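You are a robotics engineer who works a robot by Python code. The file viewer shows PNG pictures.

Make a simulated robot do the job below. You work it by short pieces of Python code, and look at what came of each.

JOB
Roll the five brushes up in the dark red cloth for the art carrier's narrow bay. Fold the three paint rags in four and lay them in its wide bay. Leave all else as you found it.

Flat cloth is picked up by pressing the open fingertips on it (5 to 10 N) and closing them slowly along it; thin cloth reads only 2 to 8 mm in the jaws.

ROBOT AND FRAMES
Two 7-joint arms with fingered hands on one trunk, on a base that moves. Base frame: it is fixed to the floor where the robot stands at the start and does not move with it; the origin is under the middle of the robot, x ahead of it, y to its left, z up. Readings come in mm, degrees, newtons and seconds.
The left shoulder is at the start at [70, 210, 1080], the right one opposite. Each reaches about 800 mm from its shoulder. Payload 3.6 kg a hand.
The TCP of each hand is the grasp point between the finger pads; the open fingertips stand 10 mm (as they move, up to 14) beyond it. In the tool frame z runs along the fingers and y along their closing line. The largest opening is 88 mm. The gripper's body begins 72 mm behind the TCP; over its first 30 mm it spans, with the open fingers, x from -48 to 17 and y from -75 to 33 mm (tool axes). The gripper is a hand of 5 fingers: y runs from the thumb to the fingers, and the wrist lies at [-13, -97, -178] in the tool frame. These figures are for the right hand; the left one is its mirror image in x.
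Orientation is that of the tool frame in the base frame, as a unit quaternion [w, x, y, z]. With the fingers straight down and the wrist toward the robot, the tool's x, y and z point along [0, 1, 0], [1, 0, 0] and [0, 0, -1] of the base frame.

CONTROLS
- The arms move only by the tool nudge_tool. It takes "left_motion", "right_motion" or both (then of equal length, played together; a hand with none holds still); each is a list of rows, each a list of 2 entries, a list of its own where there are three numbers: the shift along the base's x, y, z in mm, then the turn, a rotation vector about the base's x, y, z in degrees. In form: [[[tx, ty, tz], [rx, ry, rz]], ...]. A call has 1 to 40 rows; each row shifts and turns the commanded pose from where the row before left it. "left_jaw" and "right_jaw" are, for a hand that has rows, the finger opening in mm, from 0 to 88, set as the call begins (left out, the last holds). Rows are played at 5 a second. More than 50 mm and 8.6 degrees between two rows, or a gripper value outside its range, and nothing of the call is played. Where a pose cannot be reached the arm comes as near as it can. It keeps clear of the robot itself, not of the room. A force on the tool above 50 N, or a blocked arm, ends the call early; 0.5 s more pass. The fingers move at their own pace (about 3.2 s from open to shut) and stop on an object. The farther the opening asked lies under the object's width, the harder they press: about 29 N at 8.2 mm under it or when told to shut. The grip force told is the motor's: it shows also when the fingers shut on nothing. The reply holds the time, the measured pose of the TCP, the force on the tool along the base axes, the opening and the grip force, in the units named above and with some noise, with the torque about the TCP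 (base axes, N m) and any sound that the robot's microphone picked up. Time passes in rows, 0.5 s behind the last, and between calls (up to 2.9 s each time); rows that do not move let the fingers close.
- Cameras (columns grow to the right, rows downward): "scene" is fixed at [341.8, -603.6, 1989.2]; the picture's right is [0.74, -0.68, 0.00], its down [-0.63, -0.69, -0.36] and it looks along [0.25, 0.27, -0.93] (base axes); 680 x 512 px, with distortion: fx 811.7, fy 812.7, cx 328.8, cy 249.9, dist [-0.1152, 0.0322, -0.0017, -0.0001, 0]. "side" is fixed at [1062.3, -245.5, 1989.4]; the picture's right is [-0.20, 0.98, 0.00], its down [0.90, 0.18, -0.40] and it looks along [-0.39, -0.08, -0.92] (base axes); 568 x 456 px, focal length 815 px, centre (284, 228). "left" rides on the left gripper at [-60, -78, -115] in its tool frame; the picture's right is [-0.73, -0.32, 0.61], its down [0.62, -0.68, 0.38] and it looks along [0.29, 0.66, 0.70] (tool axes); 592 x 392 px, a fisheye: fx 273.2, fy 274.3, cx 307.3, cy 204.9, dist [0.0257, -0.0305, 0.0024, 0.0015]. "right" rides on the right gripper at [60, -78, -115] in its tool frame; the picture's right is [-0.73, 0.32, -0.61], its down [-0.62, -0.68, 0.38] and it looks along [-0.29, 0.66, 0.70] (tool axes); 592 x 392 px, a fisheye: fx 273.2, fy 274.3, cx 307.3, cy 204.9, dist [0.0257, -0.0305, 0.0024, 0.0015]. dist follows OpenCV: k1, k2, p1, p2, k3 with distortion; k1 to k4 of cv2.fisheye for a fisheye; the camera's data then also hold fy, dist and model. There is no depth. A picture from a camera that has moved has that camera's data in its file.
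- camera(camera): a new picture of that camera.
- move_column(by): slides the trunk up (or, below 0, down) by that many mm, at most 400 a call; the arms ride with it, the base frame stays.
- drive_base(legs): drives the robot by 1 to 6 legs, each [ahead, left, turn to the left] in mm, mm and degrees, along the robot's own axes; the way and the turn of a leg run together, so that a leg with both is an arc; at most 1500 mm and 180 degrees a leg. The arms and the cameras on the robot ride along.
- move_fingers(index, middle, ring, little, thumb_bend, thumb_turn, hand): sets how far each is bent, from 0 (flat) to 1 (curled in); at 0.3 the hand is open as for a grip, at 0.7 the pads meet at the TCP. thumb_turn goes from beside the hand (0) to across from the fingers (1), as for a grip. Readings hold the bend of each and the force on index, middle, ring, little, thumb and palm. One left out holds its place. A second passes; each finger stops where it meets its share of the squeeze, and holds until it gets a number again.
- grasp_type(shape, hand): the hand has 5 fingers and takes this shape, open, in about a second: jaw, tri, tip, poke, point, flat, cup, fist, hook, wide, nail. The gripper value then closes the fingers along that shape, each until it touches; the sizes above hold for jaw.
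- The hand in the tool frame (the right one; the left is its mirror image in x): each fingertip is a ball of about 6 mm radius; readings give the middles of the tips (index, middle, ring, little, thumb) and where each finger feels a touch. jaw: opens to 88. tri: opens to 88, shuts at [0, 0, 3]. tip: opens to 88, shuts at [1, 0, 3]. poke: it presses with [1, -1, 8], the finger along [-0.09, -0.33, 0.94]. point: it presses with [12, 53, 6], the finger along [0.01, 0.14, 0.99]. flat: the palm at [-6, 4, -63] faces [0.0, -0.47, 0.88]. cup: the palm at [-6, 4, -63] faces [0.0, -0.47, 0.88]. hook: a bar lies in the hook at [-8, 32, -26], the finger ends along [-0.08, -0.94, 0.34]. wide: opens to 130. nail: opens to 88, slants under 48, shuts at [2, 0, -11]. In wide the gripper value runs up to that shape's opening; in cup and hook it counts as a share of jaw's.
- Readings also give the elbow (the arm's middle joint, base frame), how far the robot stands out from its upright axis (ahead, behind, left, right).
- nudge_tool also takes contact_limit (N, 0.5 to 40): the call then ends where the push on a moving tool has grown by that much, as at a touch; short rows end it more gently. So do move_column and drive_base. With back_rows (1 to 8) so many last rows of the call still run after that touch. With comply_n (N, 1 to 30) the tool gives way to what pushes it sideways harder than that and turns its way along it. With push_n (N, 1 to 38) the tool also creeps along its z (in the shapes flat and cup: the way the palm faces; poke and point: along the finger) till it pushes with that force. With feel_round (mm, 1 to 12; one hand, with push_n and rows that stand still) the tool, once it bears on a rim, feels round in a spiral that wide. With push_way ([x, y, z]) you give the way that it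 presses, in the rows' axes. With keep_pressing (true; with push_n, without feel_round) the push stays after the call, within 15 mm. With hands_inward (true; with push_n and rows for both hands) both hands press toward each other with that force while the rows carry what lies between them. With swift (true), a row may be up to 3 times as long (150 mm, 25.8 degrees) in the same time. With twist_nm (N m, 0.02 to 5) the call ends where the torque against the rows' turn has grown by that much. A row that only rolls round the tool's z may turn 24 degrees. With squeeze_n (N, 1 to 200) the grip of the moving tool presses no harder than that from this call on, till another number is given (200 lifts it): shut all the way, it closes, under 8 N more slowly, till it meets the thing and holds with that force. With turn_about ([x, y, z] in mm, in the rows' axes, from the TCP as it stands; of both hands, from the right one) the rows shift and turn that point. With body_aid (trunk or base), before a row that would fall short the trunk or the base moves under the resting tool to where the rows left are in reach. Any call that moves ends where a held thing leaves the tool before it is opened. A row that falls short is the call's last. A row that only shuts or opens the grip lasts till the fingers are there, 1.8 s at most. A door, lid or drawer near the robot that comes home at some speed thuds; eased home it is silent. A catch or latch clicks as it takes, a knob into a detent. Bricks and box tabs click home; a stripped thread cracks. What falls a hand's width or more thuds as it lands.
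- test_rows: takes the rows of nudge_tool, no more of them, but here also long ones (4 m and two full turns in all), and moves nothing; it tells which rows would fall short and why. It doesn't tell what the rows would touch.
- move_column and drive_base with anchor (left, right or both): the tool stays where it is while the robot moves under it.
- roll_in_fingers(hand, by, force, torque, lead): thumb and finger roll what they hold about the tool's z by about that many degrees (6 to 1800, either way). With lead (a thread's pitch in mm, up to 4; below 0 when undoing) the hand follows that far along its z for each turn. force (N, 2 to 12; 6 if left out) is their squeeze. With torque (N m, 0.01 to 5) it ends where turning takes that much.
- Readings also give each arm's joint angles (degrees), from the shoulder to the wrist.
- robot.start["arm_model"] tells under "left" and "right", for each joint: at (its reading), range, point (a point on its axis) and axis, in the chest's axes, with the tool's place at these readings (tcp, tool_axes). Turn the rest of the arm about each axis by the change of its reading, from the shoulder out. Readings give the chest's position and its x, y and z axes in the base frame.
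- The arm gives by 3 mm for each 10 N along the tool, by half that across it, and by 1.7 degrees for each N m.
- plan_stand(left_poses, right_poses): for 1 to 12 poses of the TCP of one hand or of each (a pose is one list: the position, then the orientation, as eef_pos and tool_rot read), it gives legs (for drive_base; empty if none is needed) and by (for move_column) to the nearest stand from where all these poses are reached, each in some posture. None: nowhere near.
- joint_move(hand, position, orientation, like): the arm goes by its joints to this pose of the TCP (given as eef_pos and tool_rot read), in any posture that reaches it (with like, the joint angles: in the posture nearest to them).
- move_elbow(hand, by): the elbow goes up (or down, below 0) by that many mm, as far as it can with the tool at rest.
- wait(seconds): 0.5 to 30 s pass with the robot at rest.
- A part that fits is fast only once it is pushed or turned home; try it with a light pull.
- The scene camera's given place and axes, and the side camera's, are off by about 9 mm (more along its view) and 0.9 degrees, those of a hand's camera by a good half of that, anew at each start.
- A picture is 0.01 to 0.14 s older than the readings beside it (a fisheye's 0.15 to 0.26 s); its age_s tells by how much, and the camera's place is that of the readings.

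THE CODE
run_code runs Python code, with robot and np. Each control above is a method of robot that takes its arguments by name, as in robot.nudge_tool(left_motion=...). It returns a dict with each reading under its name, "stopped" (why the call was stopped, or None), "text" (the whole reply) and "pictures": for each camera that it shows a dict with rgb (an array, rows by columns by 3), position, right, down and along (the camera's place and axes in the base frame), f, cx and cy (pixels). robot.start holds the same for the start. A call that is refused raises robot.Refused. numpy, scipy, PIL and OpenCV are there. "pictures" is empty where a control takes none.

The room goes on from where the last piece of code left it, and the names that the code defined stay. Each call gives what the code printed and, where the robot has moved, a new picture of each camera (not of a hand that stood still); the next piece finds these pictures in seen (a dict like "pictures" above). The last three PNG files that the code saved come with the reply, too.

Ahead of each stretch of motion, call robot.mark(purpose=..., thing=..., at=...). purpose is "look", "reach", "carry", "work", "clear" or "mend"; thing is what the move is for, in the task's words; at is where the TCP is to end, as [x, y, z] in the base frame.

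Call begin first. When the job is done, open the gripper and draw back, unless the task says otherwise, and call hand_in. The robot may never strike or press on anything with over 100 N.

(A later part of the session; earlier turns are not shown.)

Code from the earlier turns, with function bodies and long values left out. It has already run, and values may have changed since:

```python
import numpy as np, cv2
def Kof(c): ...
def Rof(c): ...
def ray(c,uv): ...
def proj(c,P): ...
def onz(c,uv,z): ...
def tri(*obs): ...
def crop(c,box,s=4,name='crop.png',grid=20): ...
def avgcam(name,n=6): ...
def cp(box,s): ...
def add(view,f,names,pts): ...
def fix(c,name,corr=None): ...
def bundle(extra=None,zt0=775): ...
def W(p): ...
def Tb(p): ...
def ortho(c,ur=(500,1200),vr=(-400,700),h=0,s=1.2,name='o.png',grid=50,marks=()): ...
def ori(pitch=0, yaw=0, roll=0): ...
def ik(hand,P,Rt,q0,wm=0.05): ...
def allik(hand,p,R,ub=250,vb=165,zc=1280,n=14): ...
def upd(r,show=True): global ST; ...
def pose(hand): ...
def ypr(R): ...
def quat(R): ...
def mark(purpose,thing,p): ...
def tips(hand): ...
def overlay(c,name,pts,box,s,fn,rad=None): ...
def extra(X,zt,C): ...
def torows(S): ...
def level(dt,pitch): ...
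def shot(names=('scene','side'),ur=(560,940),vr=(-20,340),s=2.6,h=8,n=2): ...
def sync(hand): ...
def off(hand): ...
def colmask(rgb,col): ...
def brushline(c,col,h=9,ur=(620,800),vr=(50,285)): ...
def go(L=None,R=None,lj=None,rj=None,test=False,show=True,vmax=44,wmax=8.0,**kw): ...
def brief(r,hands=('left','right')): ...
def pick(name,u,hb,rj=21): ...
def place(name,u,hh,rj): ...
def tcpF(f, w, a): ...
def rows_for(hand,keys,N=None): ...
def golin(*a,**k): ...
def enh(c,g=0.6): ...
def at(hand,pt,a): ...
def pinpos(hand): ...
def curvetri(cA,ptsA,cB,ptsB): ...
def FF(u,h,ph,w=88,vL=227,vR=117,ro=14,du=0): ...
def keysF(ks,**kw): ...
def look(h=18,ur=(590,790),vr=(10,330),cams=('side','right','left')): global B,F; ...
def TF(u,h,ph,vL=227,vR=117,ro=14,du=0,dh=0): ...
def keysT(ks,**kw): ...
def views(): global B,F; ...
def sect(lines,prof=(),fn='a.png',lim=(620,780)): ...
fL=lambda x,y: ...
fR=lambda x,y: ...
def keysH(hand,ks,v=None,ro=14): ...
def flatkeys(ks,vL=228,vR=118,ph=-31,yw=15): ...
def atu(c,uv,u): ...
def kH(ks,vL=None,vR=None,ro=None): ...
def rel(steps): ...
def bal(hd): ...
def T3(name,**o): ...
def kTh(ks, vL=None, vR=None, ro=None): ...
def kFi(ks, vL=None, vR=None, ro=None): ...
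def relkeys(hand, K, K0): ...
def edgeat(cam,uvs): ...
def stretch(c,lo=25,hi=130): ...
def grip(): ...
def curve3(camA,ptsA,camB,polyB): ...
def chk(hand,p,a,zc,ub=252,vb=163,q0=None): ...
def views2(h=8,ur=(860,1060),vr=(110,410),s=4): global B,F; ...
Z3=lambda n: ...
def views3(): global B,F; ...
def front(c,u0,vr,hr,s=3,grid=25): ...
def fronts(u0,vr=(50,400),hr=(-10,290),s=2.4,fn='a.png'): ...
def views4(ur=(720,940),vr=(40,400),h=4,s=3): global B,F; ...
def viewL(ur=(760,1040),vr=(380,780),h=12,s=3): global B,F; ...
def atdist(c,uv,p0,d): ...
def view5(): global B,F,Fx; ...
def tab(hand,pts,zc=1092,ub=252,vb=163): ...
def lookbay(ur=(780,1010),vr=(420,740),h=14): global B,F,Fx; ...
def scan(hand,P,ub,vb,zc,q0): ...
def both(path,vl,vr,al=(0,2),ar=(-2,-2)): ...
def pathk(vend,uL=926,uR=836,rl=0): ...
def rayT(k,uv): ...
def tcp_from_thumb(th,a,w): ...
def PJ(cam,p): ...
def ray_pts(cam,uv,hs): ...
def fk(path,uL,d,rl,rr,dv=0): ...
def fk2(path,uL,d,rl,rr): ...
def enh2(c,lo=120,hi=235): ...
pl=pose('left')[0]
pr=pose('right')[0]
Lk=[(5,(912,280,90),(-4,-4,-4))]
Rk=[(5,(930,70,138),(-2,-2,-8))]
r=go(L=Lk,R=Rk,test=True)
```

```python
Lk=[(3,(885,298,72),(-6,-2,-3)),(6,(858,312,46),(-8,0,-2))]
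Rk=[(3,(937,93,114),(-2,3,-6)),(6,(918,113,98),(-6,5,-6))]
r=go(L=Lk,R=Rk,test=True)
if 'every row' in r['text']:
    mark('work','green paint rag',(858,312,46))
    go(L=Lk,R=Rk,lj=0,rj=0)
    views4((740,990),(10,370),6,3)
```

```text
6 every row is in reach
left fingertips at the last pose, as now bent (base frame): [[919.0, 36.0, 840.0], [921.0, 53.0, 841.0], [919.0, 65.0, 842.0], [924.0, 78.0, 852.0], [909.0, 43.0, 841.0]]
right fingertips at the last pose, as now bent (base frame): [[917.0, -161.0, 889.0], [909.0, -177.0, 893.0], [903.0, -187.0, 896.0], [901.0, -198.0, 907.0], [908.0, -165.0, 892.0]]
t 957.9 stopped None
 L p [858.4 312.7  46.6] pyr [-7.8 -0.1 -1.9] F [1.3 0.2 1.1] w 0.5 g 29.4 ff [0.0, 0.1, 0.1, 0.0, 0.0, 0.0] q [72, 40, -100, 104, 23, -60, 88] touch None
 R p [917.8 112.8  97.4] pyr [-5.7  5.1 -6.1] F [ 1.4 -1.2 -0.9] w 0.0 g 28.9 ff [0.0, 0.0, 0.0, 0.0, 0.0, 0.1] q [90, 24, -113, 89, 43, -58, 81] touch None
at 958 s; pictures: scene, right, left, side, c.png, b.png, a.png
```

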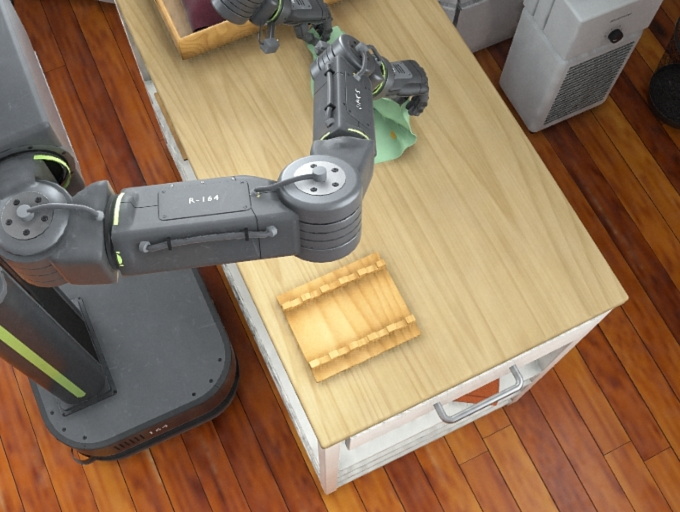

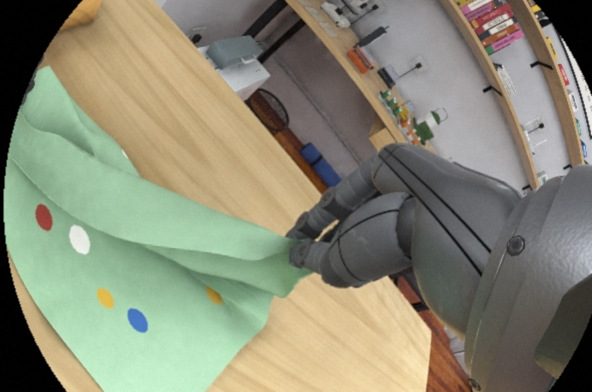

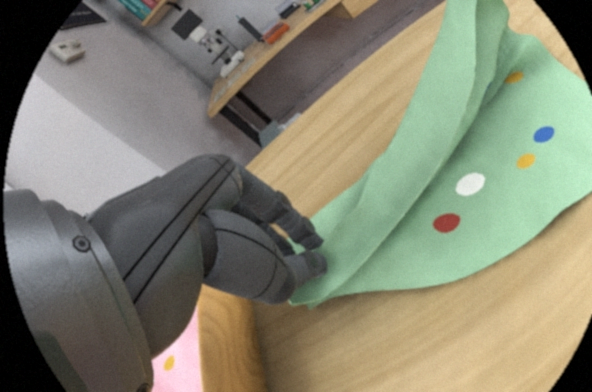

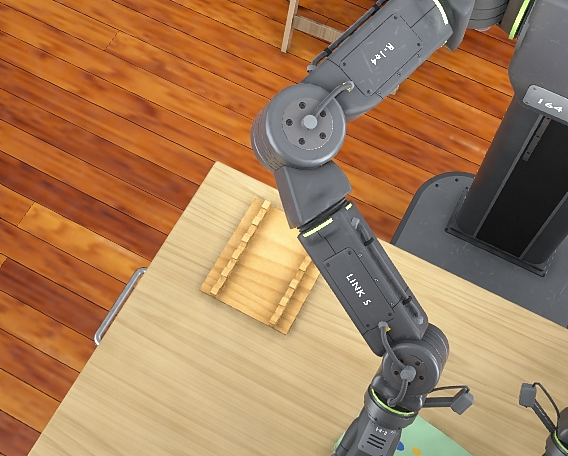

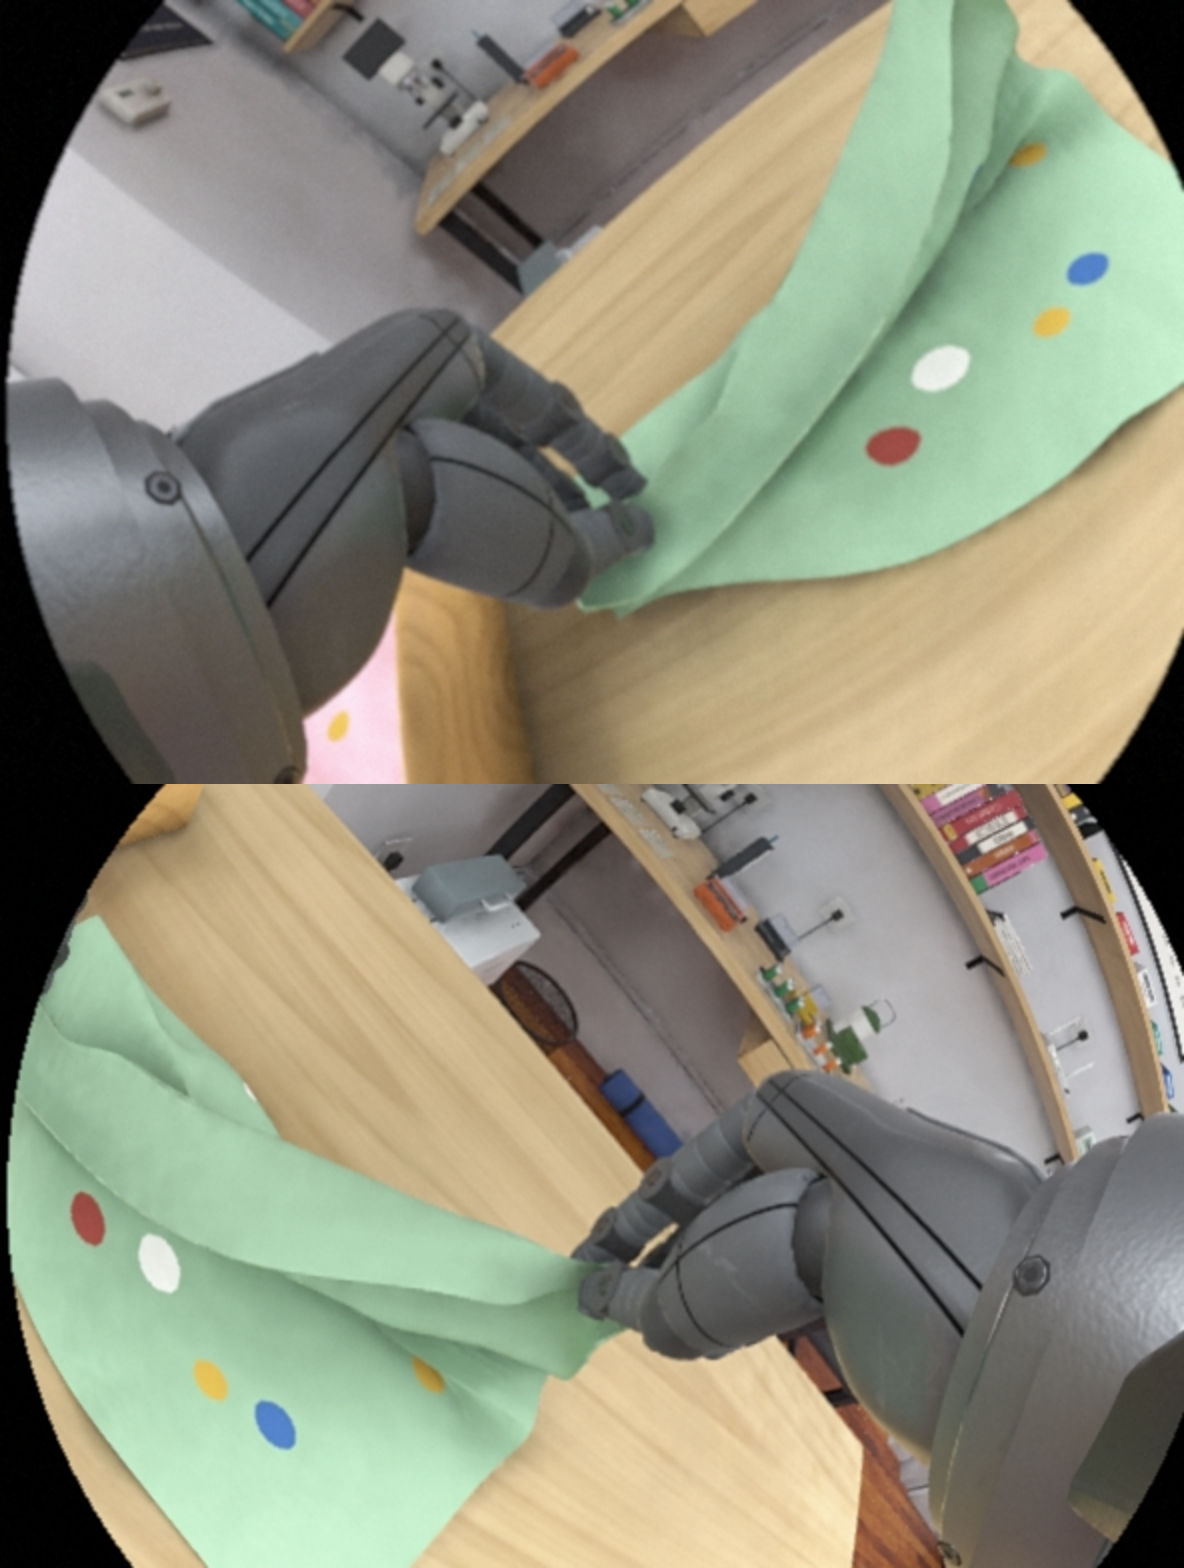

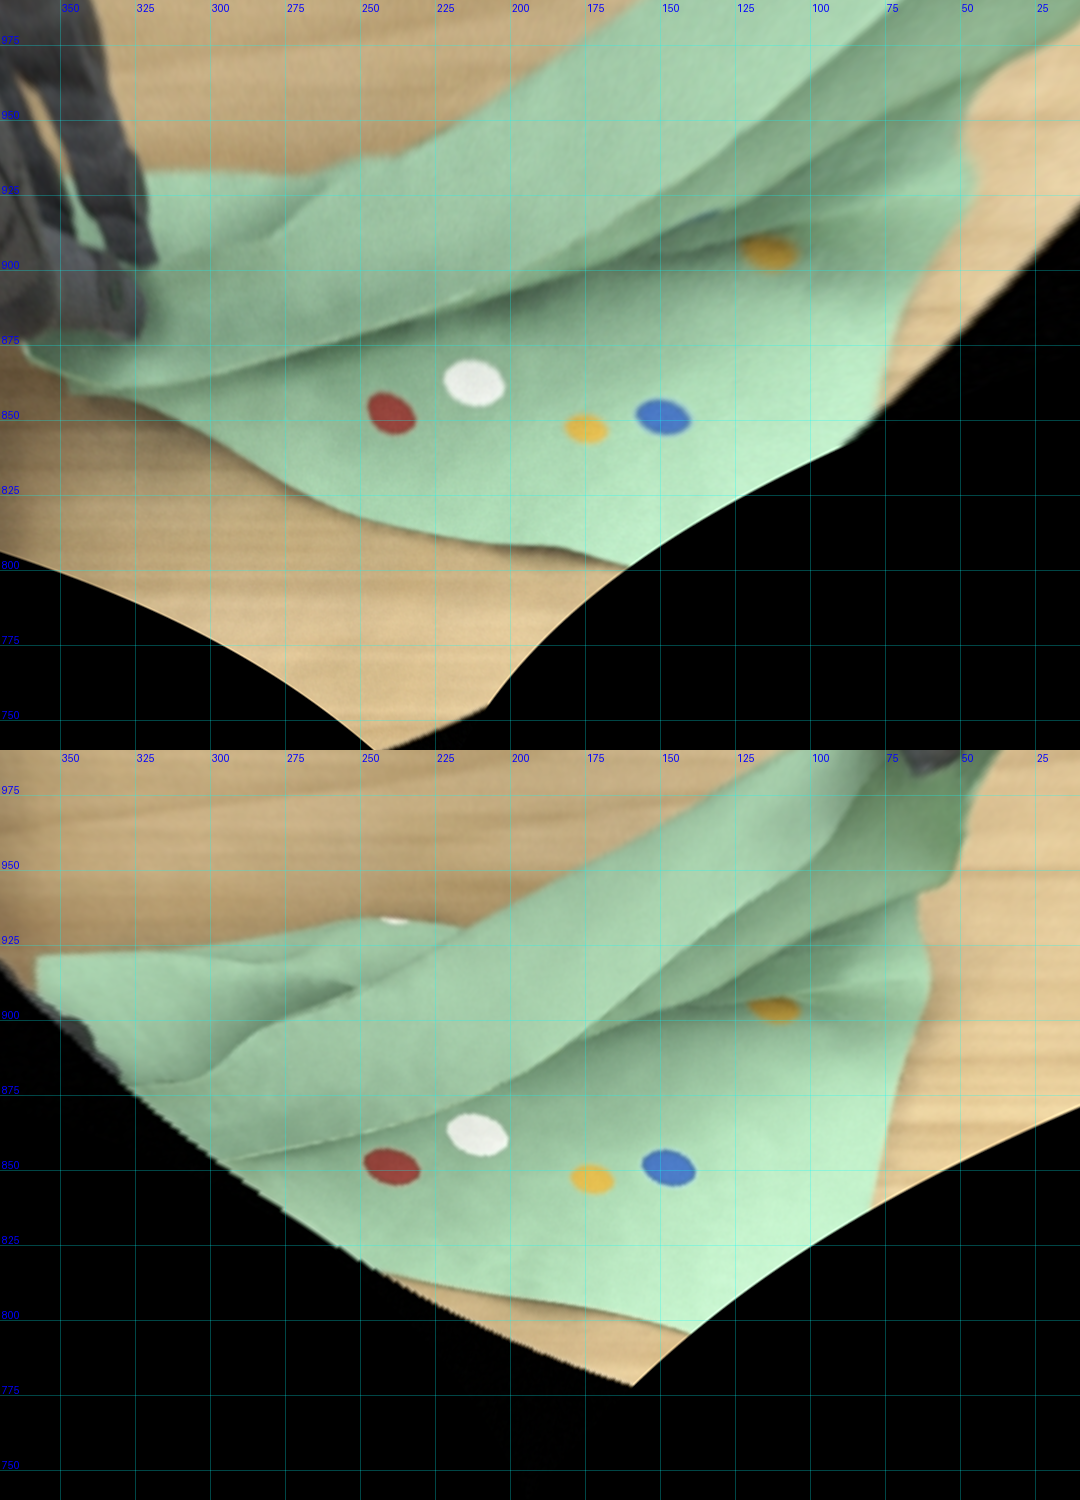

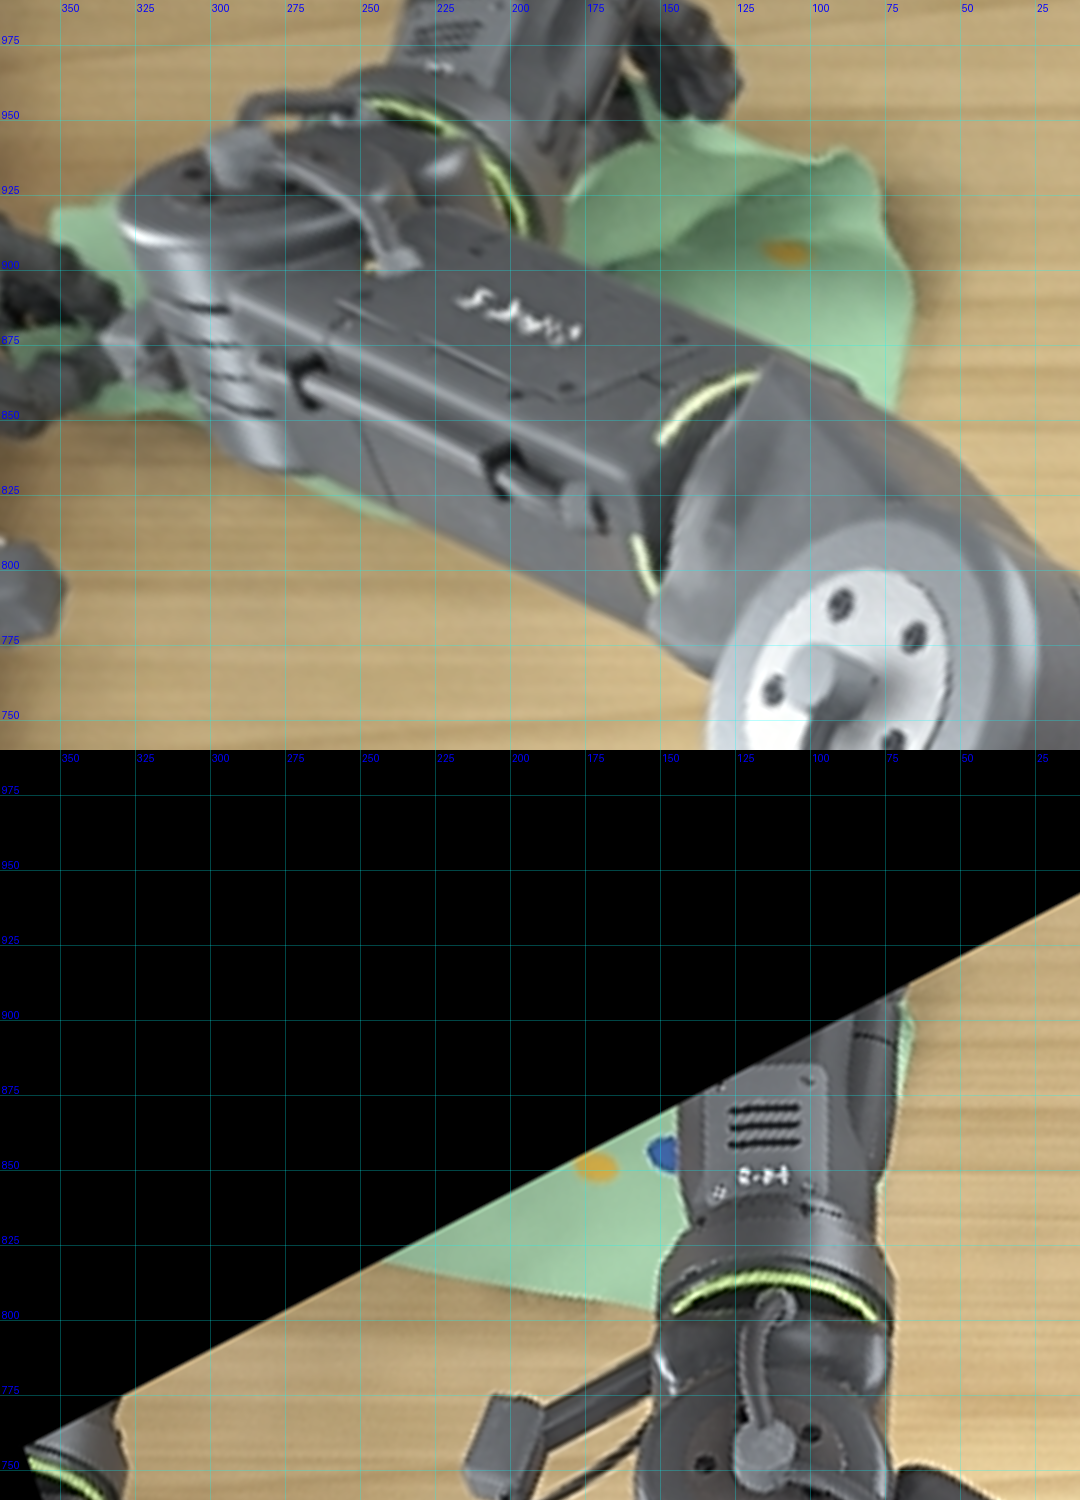

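```python
Lk=[(2,(845,322,36),(-7,0,-1)),(4,(836,329,28),(-5,0,0)),(6,(833,332,25),(-3,0,0))]
Rk=[(2,(882,118,102),(-8,3,-6)),(4,(852,121,83),(-9,0,-4)),(6,(832,118,58),(-8,-2,-2))]
r=go(L=Lk,R=Rk,test=True)
if 'every row' in r['text']:
    mark('work','green paint rag',(832,118,58))
    go(L=Lk,R=Rk,lj=0,rj=0)
    views4((740,990),(30,390),6,3)
```

```text
6 every row is in reach
left fingertips at the last pose, as now bent (base frame): [[901.0, 63.0, 818.0], [903.0, 80.0, 820.0], [901.0, 92.0, 822.0], [907.0, 104.0, 832.0], [891.0, 70.0, 820.0]]
right fingertips at the last pose, as now bent (base frame): [[837.0, -132.0, 850.0], [827.0, -146.0, 852.0], [820.0, -156.0, 854.0], [816.0, -167.0, 864.0], [827.0, -135.0, 852.0]]
t 959.6 stopped None
 L p [832.9 332.7  26. ] pyr [-2.8 -0.1  0.1] F [ 0.9 -0.1  0.4] w 0.5 g 28.9 ff [0.1, 0.1, 0.1, 0.0, 0.0, 0.0] q [71, 43, -102, 106, 26, -61, 86] touch None
 R p [831.5 117.5  56.9] pyr [-7.6 -1.7 -2. ] F [ 1.  -0.8 -0.4] w 0.0 g 29.2 ff [0.0, 0.1, 0.0, 0.0, 0.1, 0.0] q [84, 28, -114, 107, 28, -71, 103] touch None
at 960 s; pictures: scene, right, left, side, c.png, b.png, a.png
```

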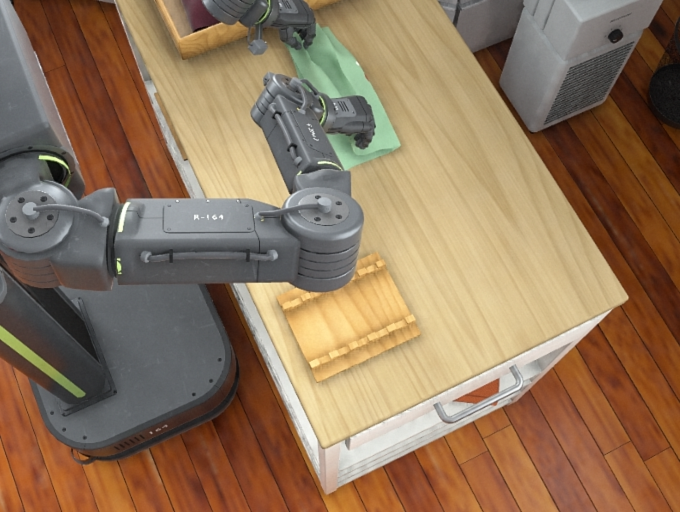

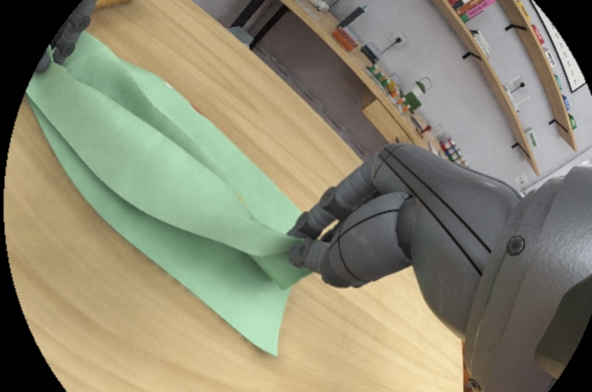

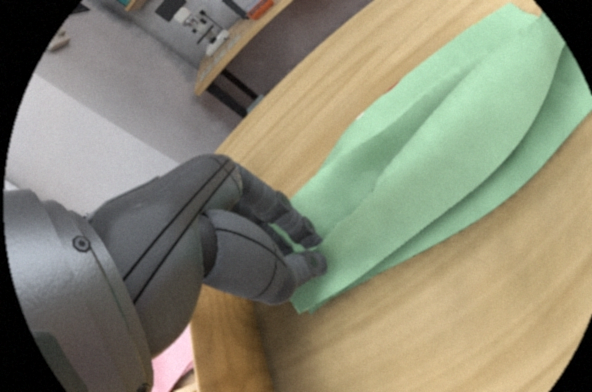

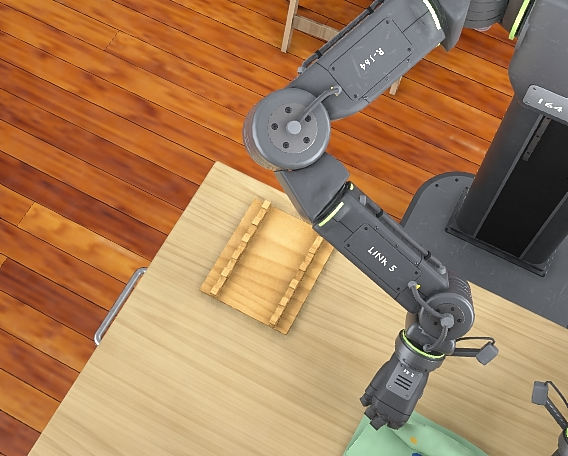

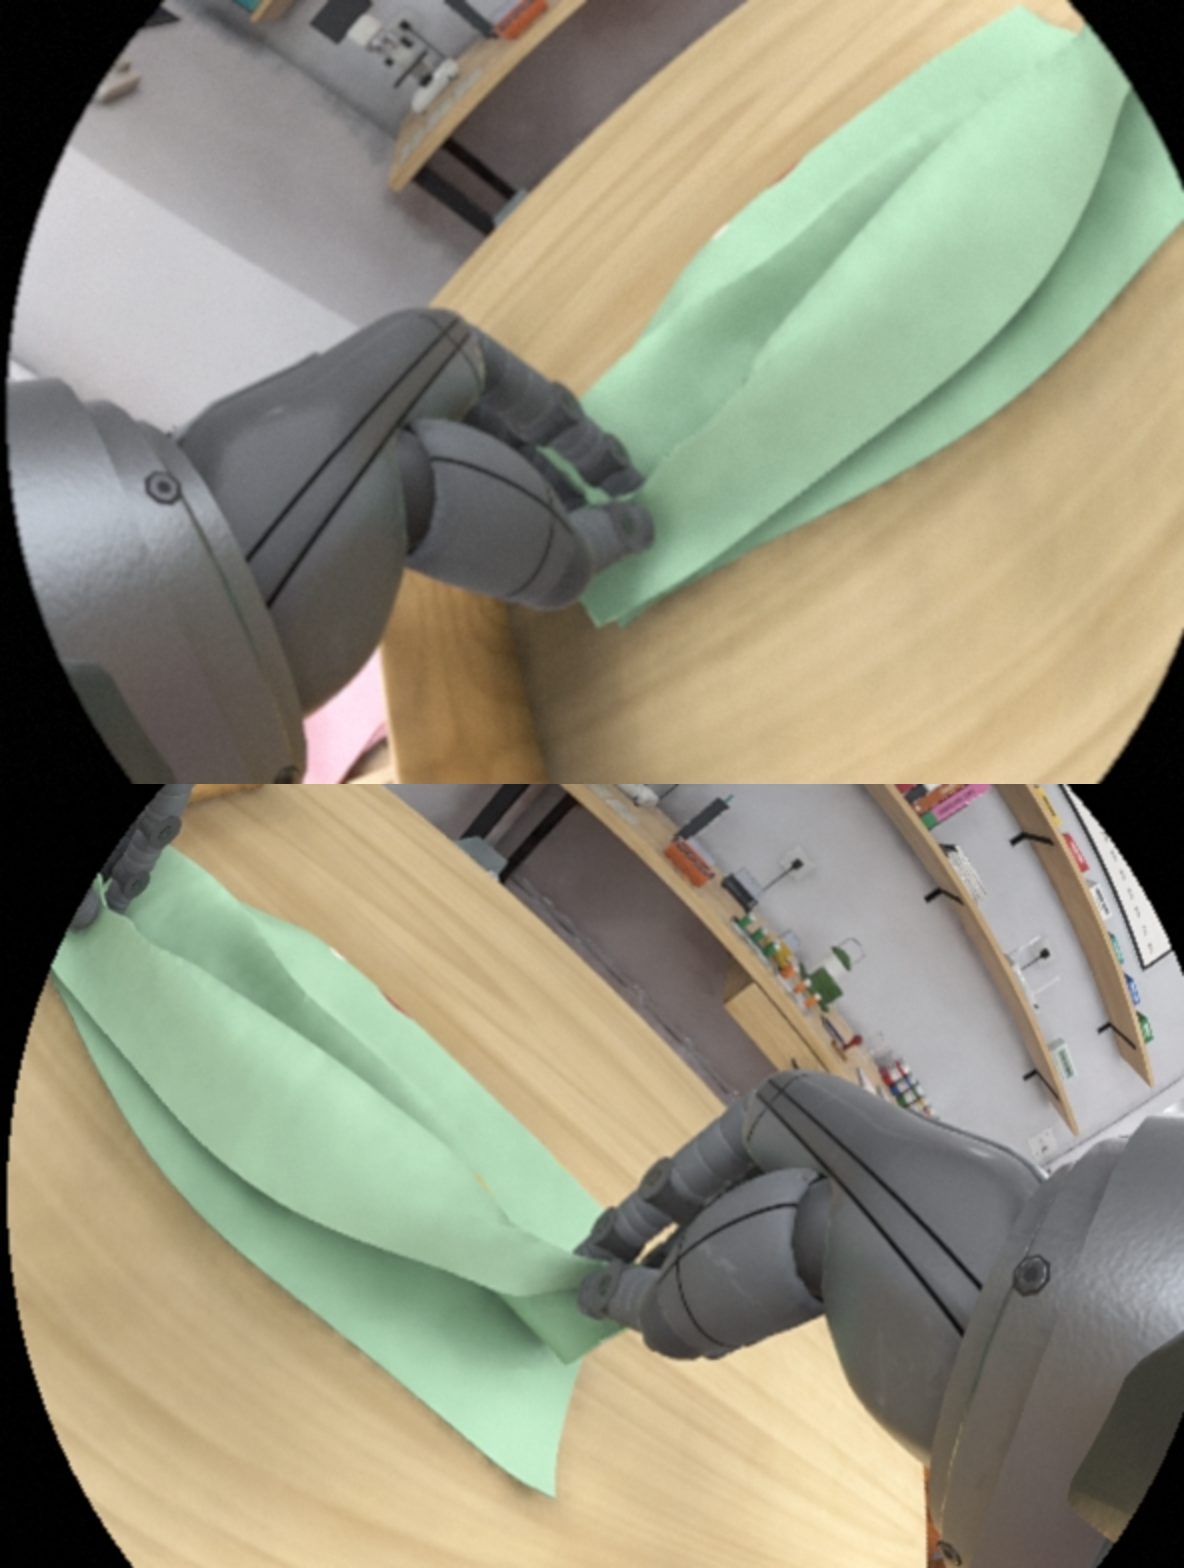

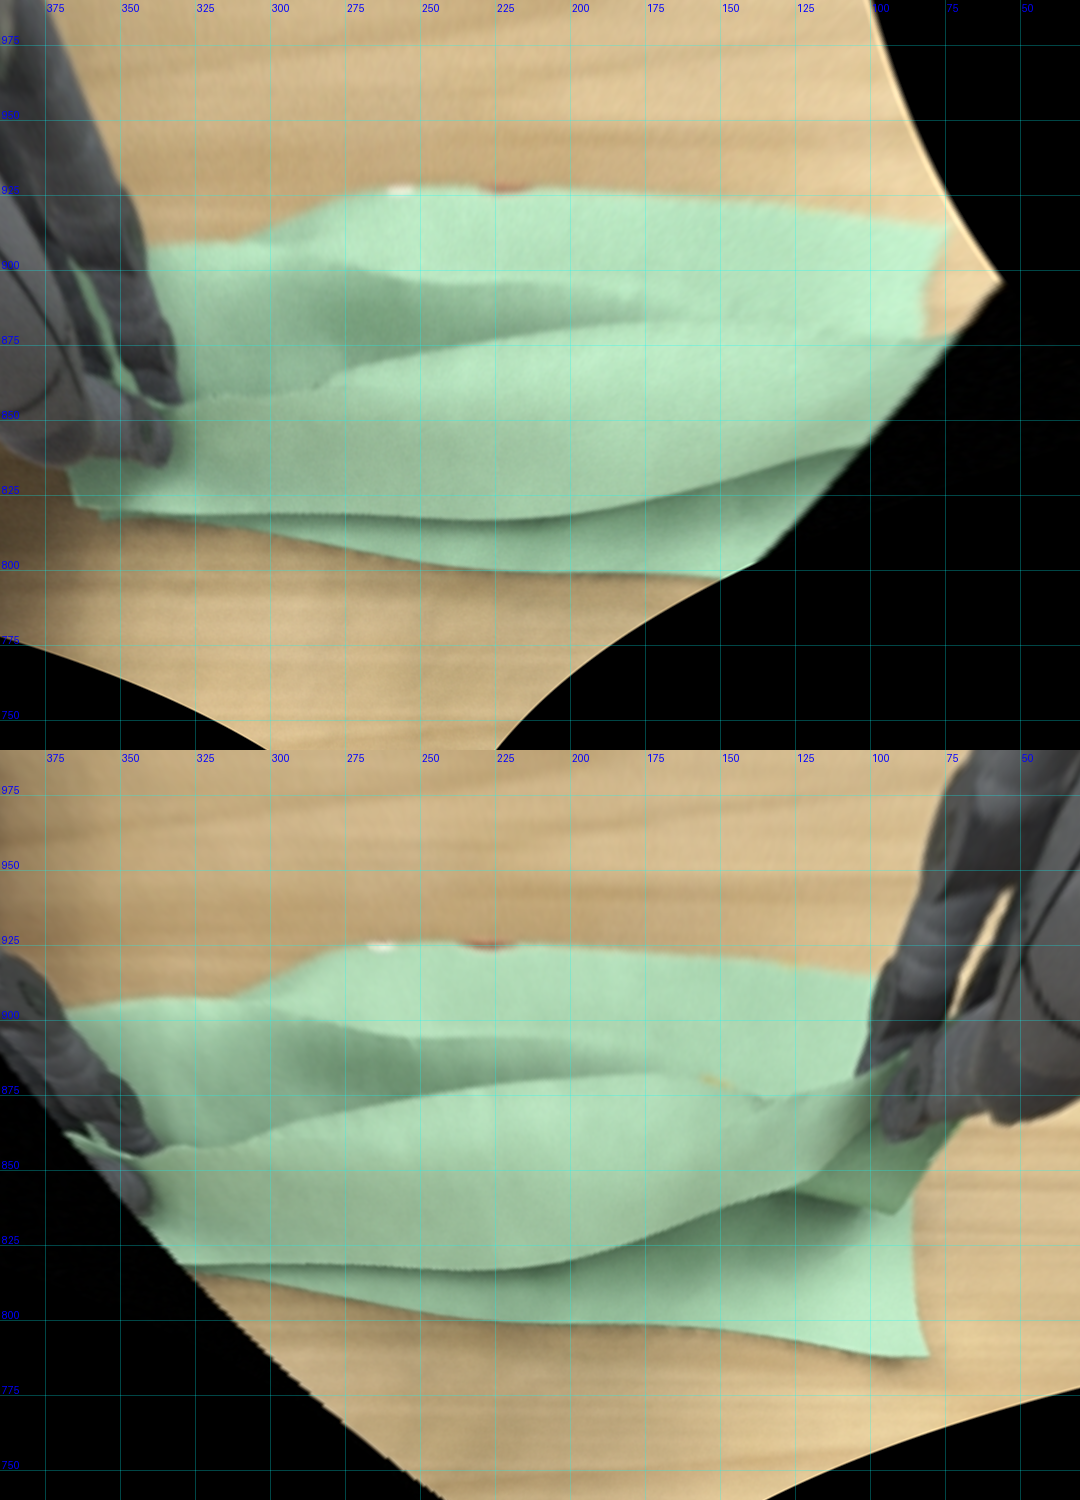

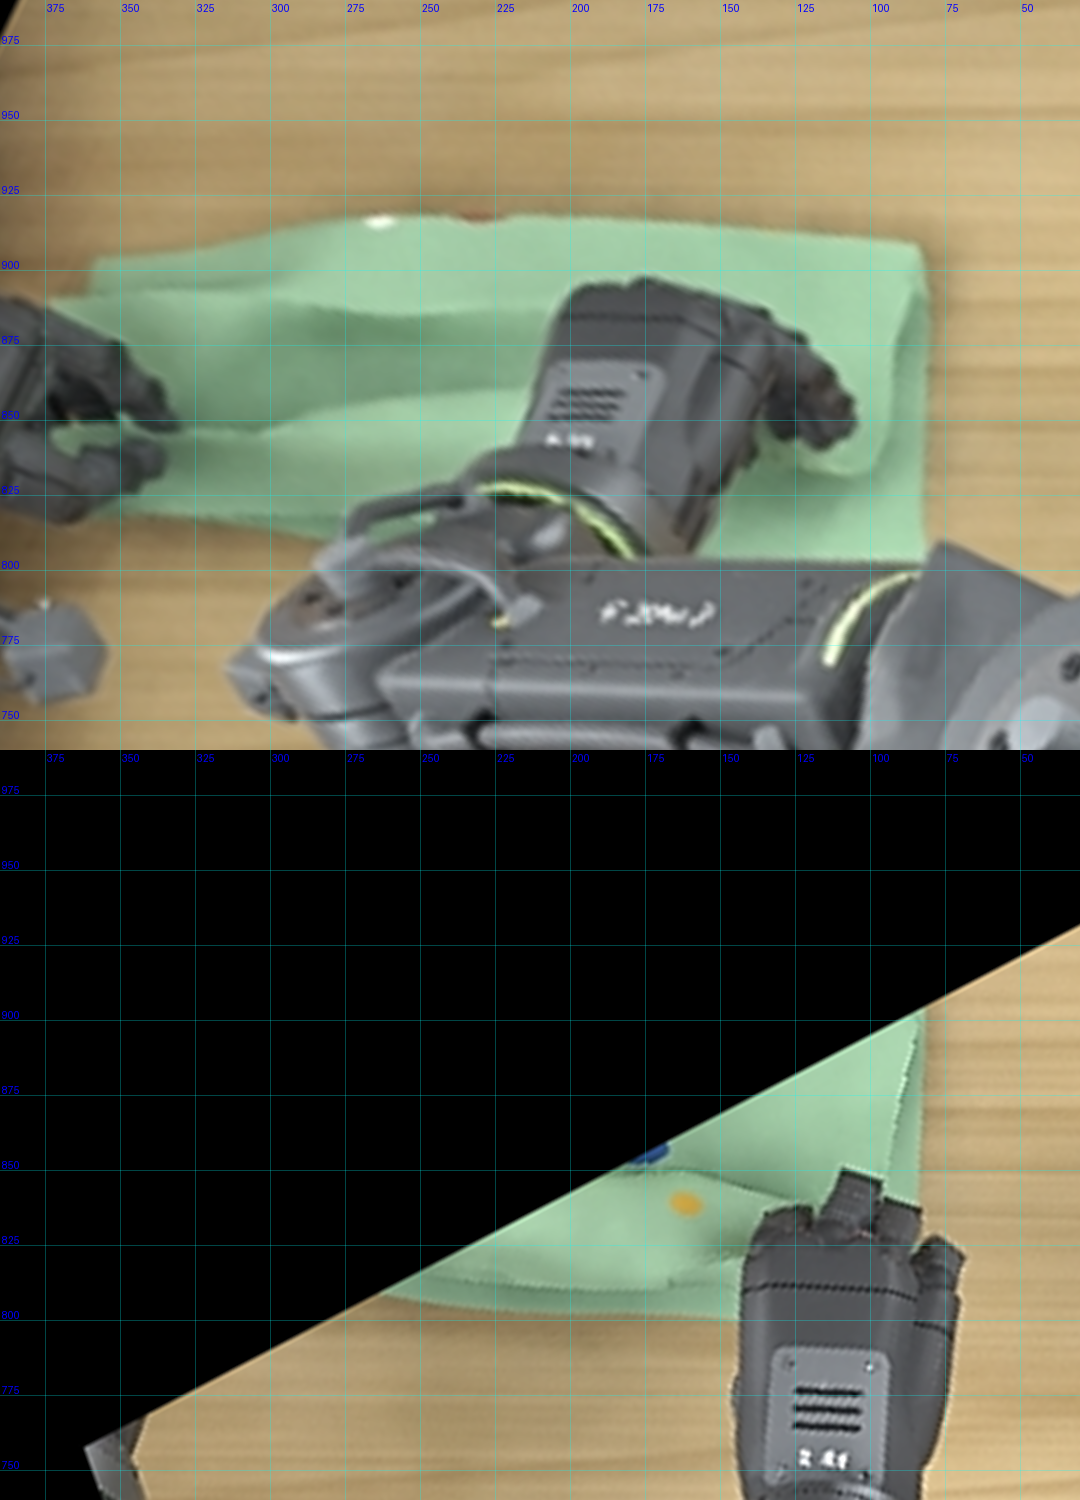

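```python
B={k:avgcam(k,6) for k in ('left','right','scene','side')}; F={k:fix(B[k],k) for k in B}; Fx=F
crop(enh2(B['scene'],80,220),(280,10,410,180),9,'a.png',10)
crop(enh2(B['right'],90,245),(0,0,340,370),4,'b.png',20)
crop(enh2(B['left'],90,245),(250,0,592,330),4,'c.png',20)
```

```text
at 960 s; pictures: a.png, b.png, c.png
```

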